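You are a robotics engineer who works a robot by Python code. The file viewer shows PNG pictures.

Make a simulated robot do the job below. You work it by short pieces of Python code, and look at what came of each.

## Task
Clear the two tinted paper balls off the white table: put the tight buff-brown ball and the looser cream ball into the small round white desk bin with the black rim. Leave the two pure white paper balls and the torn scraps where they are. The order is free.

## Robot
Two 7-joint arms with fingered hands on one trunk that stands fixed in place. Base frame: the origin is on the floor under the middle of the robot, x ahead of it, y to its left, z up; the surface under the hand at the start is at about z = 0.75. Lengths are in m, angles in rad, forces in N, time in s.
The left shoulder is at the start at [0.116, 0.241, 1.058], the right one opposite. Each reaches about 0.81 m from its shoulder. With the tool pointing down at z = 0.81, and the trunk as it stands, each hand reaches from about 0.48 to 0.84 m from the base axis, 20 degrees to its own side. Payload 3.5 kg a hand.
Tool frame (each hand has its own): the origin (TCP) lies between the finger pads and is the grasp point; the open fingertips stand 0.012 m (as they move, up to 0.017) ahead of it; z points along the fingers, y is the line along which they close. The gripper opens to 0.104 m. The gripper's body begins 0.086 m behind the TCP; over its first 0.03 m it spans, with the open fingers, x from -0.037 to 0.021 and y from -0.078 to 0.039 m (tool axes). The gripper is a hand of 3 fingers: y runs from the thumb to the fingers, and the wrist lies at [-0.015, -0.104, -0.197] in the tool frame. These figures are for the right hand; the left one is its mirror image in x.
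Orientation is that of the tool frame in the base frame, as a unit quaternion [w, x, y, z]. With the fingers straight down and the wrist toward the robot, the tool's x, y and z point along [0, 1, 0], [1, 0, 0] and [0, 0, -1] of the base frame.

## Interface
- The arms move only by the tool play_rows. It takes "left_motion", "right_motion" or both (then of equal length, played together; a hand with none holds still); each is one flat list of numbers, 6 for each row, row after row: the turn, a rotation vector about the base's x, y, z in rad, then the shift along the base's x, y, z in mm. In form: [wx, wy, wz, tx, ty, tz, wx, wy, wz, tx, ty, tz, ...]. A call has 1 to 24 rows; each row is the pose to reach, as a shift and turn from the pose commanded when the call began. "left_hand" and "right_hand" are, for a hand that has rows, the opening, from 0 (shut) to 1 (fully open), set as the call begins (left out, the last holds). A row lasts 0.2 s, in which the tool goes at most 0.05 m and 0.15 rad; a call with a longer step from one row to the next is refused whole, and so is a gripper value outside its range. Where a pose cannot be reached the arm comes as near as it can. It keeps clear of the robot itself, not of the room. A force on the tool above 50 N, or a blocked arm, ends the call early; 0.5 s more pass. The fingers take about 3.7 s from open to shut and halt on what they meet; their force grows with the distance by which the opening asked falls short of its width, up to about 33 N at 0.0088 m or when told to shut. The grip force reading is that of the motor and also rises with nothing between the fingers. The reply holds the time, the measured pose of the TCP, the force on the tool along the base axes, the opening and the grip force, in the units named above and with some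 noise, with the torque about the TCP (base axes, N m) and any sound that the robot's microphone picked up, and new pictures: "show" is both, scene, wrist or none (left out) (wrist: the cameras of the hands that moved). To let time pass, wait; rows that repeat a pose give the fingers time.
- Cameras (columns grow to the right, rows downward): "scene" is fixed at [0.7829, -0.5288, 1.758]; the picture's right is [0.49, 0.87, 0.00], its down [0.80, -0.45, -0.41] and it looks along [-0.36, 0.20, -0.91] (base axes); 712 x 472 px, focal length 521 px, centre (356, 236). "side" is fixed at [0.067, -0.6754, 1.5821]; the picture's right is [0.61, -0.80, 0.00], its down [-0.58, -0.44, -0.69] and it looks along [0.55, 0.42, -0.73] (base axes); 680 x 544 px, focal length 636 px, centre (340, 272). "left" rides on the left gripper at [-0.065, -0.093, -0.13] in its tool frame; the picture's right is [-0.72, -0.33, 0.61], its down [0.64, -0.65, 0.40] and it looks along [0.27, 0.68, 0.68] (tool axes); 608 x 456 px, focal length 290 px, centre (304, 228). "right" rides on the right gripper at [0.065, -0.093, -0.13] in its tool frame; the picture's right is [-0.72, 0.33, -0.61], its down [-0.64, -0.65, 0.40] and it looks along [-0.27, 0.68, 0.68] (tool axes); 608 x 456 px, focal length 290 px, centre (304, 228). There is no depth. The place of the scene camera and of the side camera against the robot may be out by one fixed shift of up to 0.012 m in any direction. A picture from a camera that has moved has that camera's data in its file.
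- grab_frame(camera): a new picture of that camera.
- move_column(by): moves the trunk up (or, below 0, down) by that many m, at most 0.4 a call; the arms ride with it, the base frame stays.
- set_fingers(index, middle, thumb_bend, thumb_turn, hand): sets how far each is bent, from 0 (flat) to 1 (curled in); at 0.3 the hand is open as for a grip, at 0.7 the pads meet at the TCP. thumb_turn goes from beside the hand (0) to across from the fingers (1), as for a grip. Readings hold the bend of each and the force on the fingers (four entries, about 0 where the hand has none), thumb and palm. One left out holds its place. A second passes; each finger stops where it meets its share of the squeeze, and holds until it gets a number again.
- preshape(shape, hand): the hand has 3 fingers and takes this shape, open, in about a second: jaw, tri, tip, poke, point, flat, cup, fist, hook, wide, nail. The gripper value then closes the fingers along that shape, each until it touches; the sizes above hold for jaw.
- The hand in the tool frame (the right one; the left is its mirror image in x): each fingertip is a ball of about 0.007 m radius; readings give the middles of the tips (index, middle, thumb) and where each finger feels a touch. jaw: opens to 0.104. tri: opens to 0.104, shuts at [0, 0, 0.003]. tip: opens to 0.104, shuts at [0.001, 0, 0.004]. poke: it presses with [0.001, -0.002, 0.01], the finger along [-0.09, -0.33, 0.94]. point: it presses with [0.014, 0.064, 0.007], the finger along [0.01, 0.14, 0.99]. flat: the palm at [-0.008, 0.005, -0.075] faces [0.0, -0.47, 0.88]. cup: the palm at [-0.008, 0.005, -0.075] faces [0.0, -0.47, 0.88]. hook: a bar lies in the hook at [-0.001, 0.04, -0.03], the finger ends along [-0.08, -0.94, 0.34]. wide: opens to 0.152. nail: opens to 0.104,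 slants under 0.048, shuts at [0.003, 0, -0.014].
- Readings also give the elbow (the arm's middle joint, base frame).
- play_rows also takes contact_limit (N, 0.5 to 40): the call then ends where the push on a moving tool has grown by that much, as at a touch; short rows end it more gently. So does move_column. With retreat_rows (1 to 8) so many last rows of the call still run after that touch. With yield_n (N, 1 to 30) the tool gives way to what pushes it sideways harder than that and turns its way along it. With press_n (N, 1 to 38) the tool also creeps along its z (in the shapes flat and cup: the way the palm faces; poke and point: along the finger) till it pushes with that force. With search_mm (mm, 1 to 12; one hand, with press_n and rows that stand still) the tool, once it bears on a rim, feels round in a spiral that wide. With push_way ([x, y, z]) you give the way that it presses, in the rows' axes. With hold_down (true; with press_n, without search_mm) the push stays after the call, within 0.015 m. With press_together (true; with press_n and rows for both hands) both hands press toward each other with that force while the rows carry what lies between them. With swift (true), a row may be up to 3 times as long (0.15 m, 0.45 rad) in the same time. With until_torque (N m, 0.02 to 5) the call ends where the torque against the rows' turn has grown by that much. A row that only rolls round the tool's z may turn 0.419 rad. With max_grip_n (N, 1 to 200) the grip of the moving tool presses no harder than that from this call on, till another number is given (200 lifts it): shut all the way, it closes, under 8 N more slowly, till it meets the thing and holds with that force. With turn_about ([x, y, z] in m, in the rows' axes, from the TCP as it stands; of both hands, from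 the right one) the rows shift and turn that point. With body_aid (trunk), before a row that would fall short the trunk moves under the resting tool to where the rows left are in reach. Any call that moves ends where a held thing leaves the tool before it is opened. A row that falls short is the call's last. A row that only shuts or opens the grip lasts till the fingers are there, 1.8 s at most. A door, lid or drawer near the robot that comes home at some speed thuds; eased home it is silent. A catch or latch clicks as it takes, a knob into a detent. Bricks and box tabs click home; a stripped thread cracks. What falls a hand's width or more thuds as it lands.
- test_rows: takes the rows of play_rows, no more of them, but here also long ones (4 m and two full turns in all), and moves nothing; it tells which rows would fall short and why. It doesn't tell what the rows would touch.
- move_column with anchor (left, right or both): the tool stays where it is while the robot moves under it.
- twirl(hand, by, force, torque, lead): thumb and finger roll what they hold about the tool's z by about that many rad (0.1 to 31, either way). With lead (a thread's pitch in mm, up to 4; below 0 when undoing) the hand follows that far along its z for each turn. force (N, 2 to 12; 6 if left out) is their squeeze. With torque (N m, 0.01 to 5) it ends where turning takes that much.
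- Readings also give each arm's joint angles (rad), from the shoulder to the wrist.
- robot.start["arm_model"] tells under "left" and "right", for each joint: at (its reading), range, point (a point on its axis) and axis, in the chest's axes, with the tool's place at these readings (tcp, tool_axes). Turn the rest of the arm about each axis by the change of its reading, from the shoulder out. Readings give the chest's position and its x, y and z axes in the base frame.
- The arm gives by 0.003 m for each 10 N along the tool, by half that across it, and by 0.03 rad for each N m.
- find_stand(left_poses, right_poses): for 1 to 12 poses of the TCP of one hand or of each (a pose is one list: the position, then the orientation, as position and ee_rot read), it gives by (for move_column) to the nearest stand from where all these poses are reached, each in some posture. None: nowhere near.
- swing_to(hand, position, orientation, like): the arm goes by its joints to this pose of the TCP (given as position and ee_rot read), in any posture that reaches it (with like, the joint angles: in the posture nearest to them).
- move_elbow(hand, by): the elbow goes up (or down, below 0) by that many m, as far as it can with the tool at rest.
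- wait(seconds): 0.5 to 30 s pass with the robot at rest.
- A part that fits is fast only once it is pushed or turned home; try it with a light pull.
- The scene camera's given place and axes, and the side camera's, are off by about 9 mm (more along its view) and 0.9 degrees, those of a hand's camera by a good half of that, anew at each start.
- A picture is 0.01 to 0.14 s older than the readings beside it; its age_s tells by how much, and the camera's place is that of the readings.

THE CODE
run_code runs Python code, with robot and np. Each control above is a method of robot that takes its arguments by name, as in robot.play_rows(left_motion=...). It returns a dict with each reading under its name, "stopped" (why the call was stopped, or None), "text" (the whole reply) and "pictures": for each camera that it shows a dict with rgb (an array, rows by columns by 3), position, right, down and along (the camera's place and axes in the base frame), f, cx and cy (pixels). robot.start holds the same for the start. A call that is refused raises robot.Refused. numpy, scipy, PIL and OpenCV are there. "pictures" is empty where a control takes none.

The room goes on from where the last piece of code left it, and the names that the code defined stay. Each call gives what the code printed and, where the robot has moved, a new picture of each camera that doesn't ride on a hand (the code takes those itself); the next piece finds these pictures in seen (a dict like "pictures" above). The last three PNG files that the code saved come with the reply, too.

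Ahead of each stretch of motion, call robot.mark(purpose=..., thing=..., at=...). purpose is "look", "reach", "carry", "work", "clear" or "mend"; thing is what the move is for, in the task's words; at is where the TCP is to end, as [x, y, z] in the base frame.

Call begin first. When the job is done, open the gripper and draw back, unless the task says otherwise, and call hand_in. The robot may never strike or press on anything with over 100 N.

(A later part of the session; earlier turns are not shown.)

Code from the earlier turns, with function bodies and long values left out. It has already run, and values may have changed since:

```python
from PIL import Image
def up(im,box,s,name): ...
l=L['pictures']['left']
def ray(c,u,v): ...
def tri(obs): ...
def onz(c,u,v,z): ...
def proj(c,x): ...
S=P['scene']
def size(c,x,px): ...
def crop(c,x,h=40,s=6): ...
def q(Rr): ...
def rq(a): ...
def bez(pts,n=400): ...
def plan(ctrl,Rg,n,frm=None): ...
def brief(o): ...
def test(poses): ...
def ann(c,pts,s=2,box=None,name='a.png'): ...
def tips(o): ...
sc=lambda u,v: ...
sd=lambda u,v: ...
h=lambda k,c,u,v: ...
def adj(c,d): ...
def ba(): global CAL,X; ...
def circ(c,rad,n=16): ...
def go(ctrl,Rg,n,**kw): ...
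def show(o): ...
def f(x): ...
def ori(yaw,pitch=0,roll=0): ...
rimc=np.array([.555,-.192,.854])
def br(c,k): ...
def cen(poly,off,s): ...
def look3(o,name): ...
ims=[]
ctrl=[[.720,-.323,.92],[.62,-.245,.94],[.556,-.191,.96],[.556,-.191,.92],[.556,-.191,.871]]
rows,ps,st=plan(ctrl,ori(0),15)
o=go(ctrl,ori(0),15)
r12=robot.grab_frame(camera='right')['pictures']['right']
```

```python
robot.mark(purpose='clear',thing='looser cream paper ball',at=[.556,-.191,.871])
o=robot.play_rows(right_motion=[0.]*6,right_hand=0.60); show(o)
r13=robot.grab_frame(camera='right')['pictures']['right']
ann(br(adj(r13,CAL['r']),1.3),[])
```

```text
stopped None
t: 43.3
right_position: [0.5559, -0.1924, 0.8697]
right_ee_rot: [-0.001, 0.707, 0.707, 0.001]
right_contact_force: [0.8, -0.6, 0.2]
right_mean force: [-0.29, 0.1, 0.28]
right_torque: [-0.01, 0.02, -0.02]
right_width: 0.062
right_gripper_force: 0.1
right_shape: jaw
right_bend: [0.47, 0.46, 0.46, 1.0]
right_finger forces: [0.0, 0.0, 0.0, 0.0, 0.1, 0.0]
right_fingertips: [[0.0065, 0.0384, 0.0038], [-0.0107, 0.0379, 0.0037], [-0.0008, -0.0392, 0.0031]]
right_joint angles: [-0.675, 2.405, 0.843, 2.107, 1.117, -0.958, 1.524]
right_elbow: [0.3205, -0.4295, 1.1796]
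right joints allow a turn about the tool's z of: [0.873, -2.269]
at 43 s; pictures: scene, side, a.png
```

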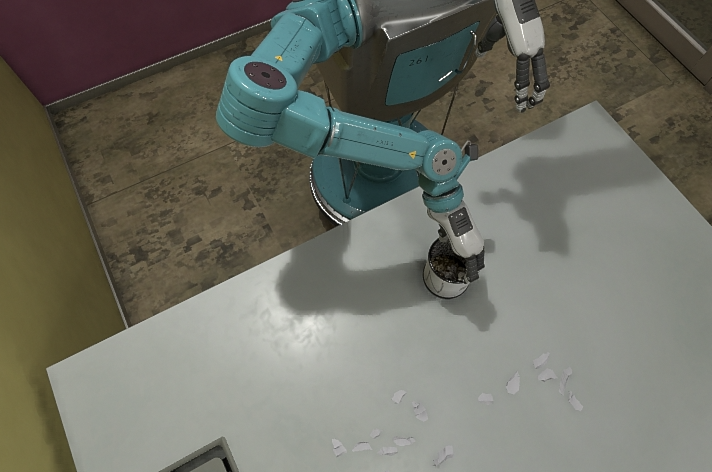

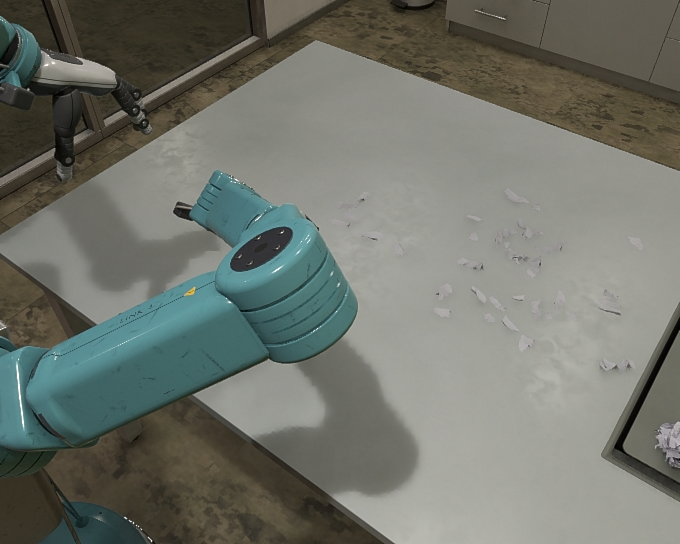

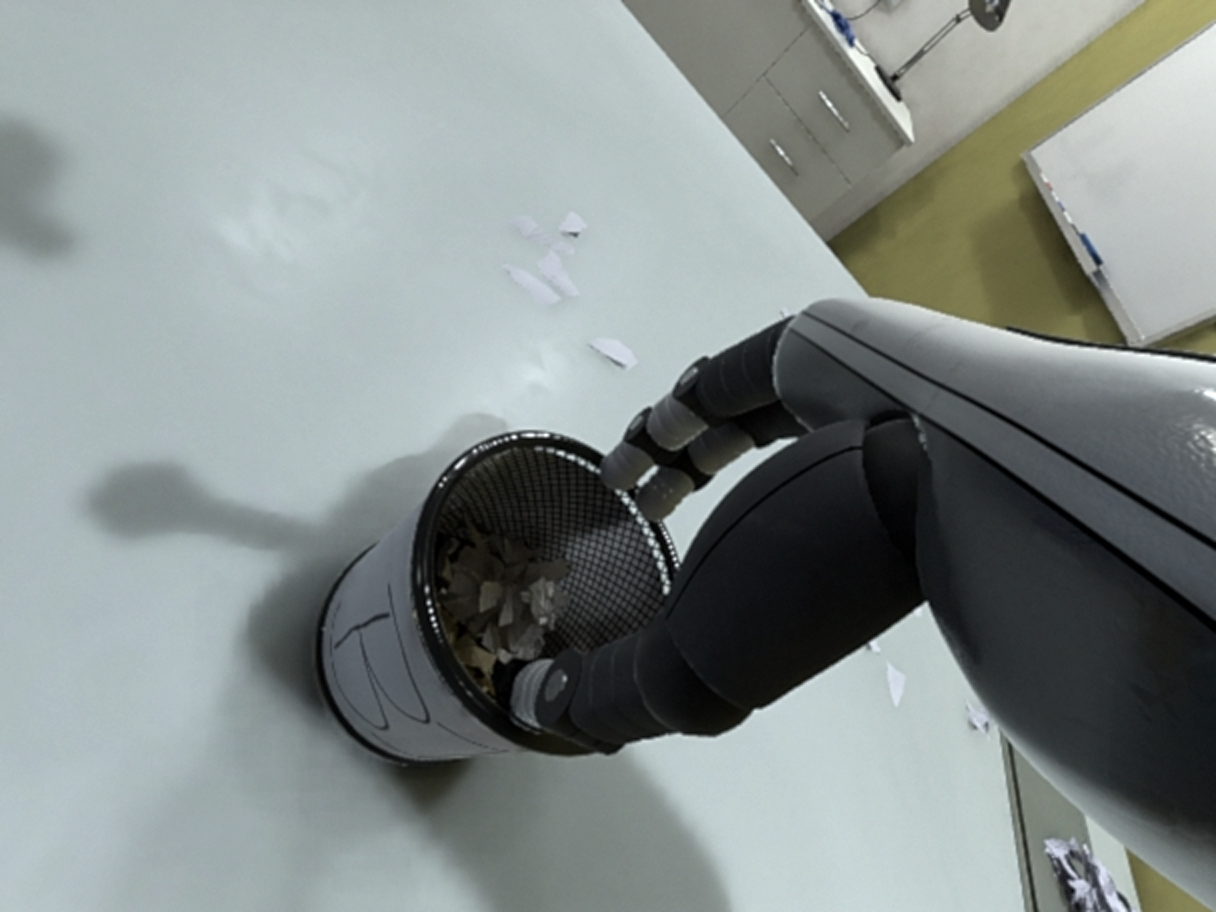

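```python
robot.mark(purpose='clear',thing='desk bin',at=[.52,-.36,.99])
o=go([[.556,-.193,.95],[.545,-.26,.98],[.52,-.36,.99]],ori(0),9,right_hand=1.0)
Sf=robot.grab_frame(camera='scene')['pictures']['scene'];rf=robot.grab_frame(camera='right')['pictures']['right'];lf=robot.grab_frame(camera='left')['pictures']['left']
up(np.vstack([S['rgb'][210:472,160:620],Sf['rgb'][210:472,160:620]]),(0,0,460,524),2,'a.png')
up(np.hstack([l['rgb'][0:280,330:608],lf['rgb'][0:280,330:608]]),(0,0,556,280),3,'b.png')
ann(rf,[],2,None,'c.png')
```

```text
stopped None
t: 45.7
right_position: [0.5197, -0.3584, 0.9878]
right_ee_rot: [-0.001, 0.707, 0.707, 0.001]
right_contact_force: [0.2, 0.1, -0.6]
right_torque: [0.06, 0.02, 0.03]
right_width: 0.0953
right_gripper_force: 0.0
right_shape: jaw
right_bend: [0.31, 0.3, 0.34, 0.97]
right_finger forces: [0.0, 0.1, 0.0, 0.1, 0.0, 0.0]
right_fingertips: [[0.0057, 0.0581, 0.0026], [-0.0112, 0.059, 0.0044], [0.0003, -0.0589, 0.0019]]
right_joint angles: [-0.222, 1.855, 0.792, 2.044, 1.513, -1.194, 0.721]
right_elbow: [0.1818, -0.5255, 1.1435]
right joints allow a turn about the tool's z of: [2.269, -2.618]
at 47 s; pictures: scene, side, a.png, b.png, c.png
```

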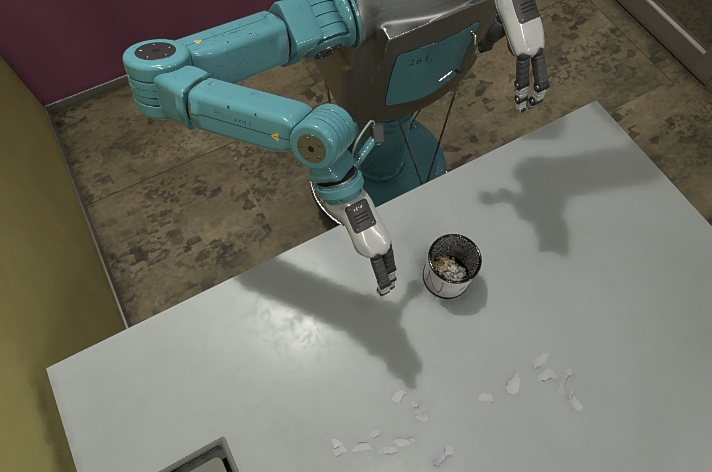

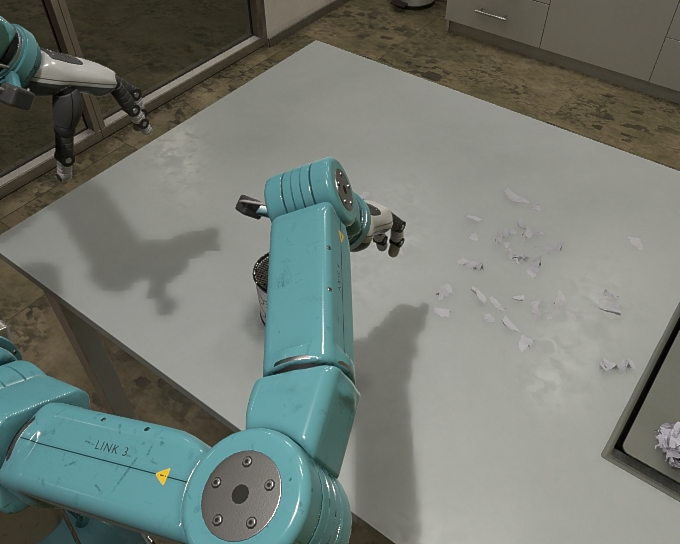

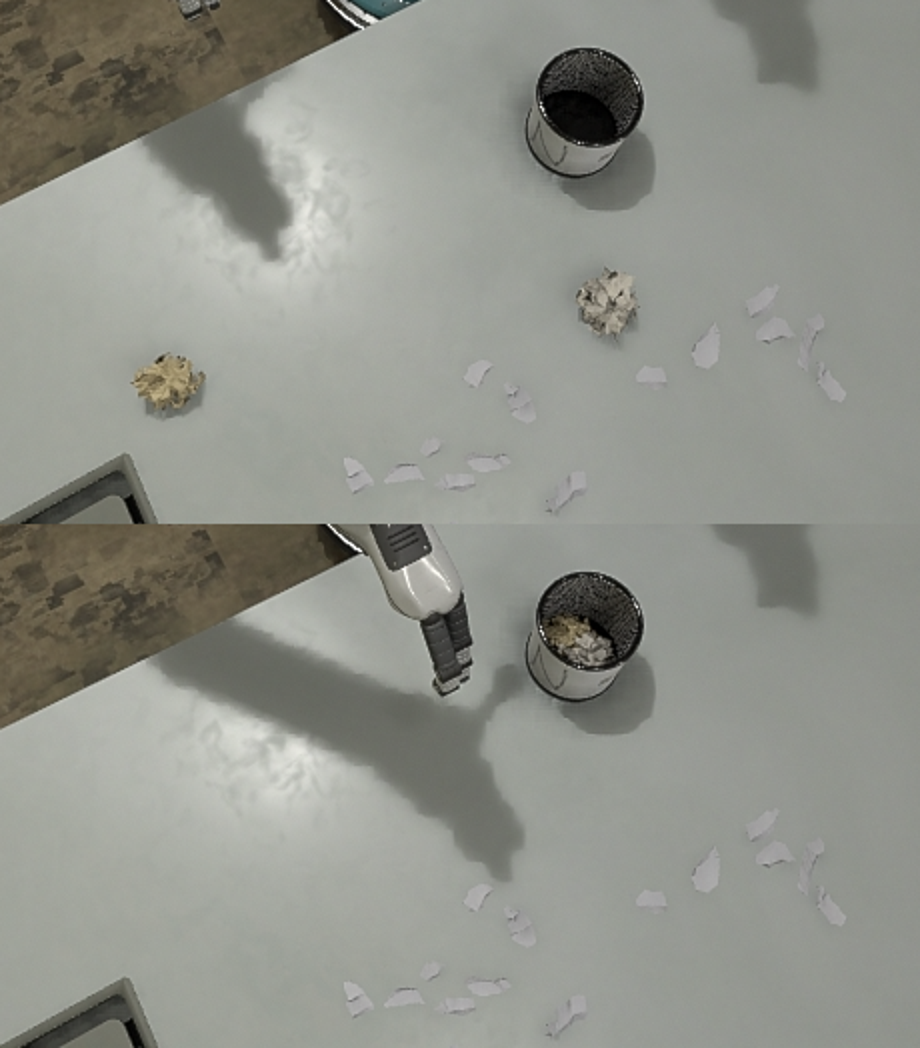

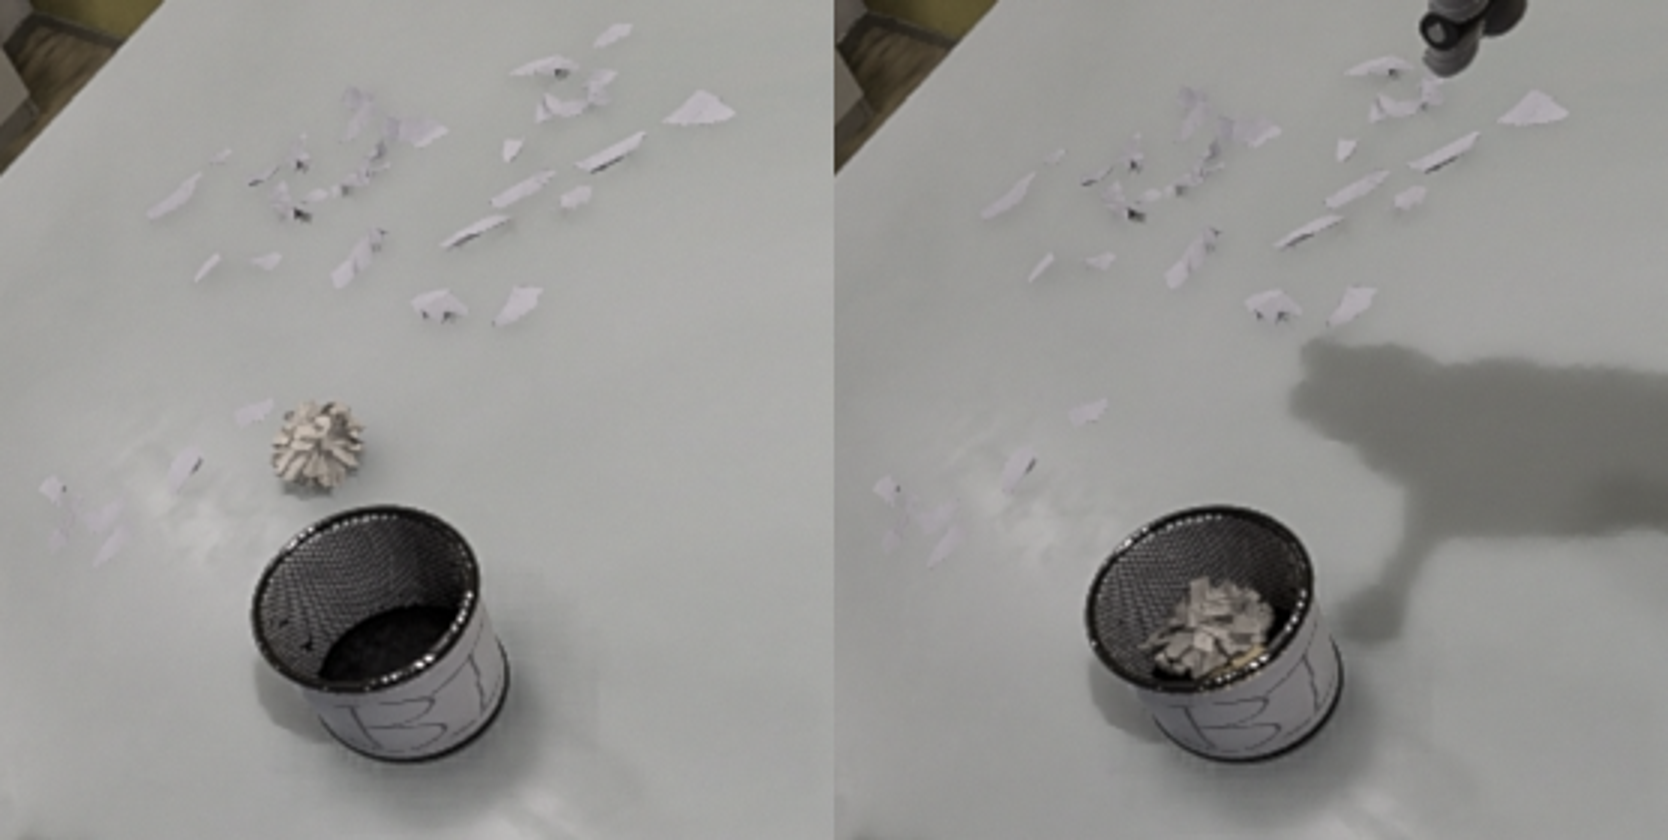

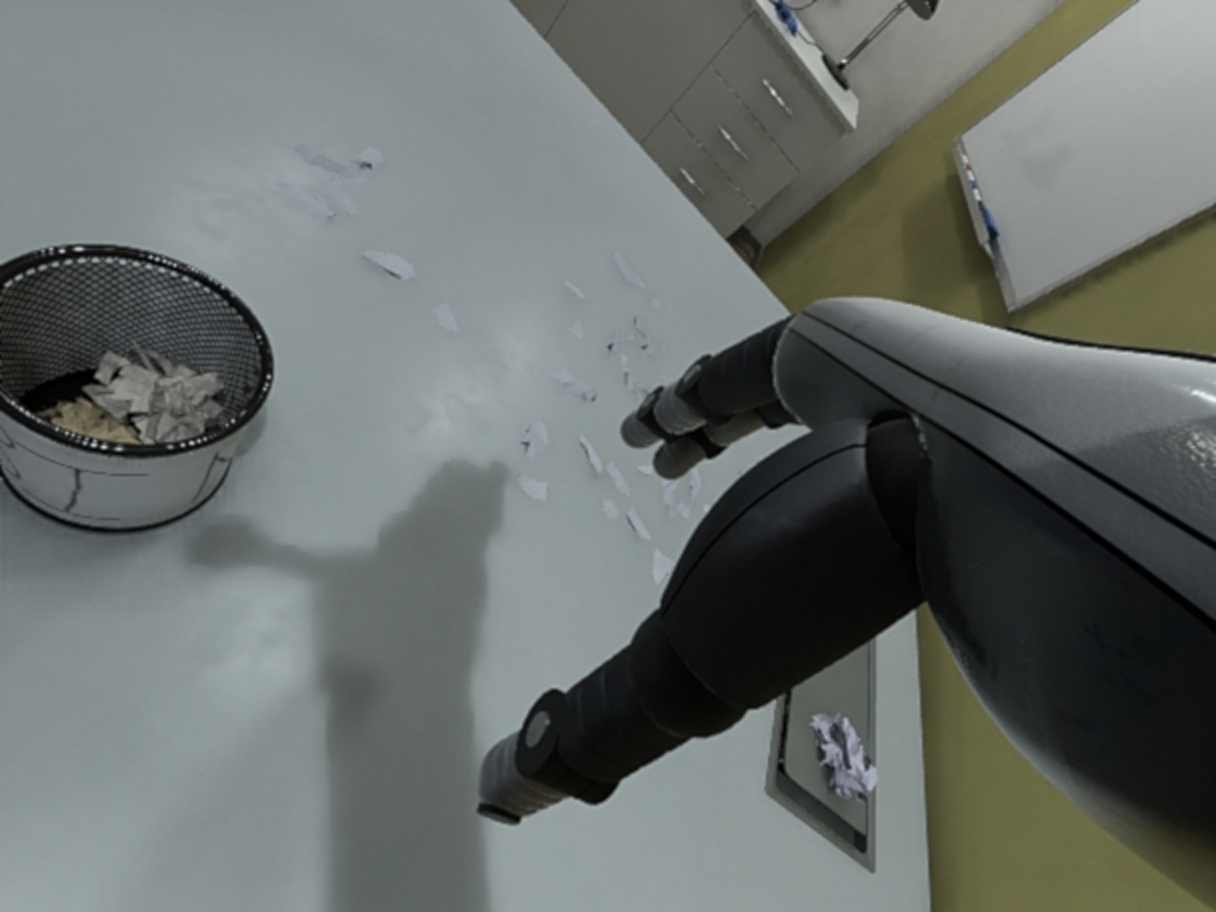

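Request:
hand_in()

```text
Handed in.
```

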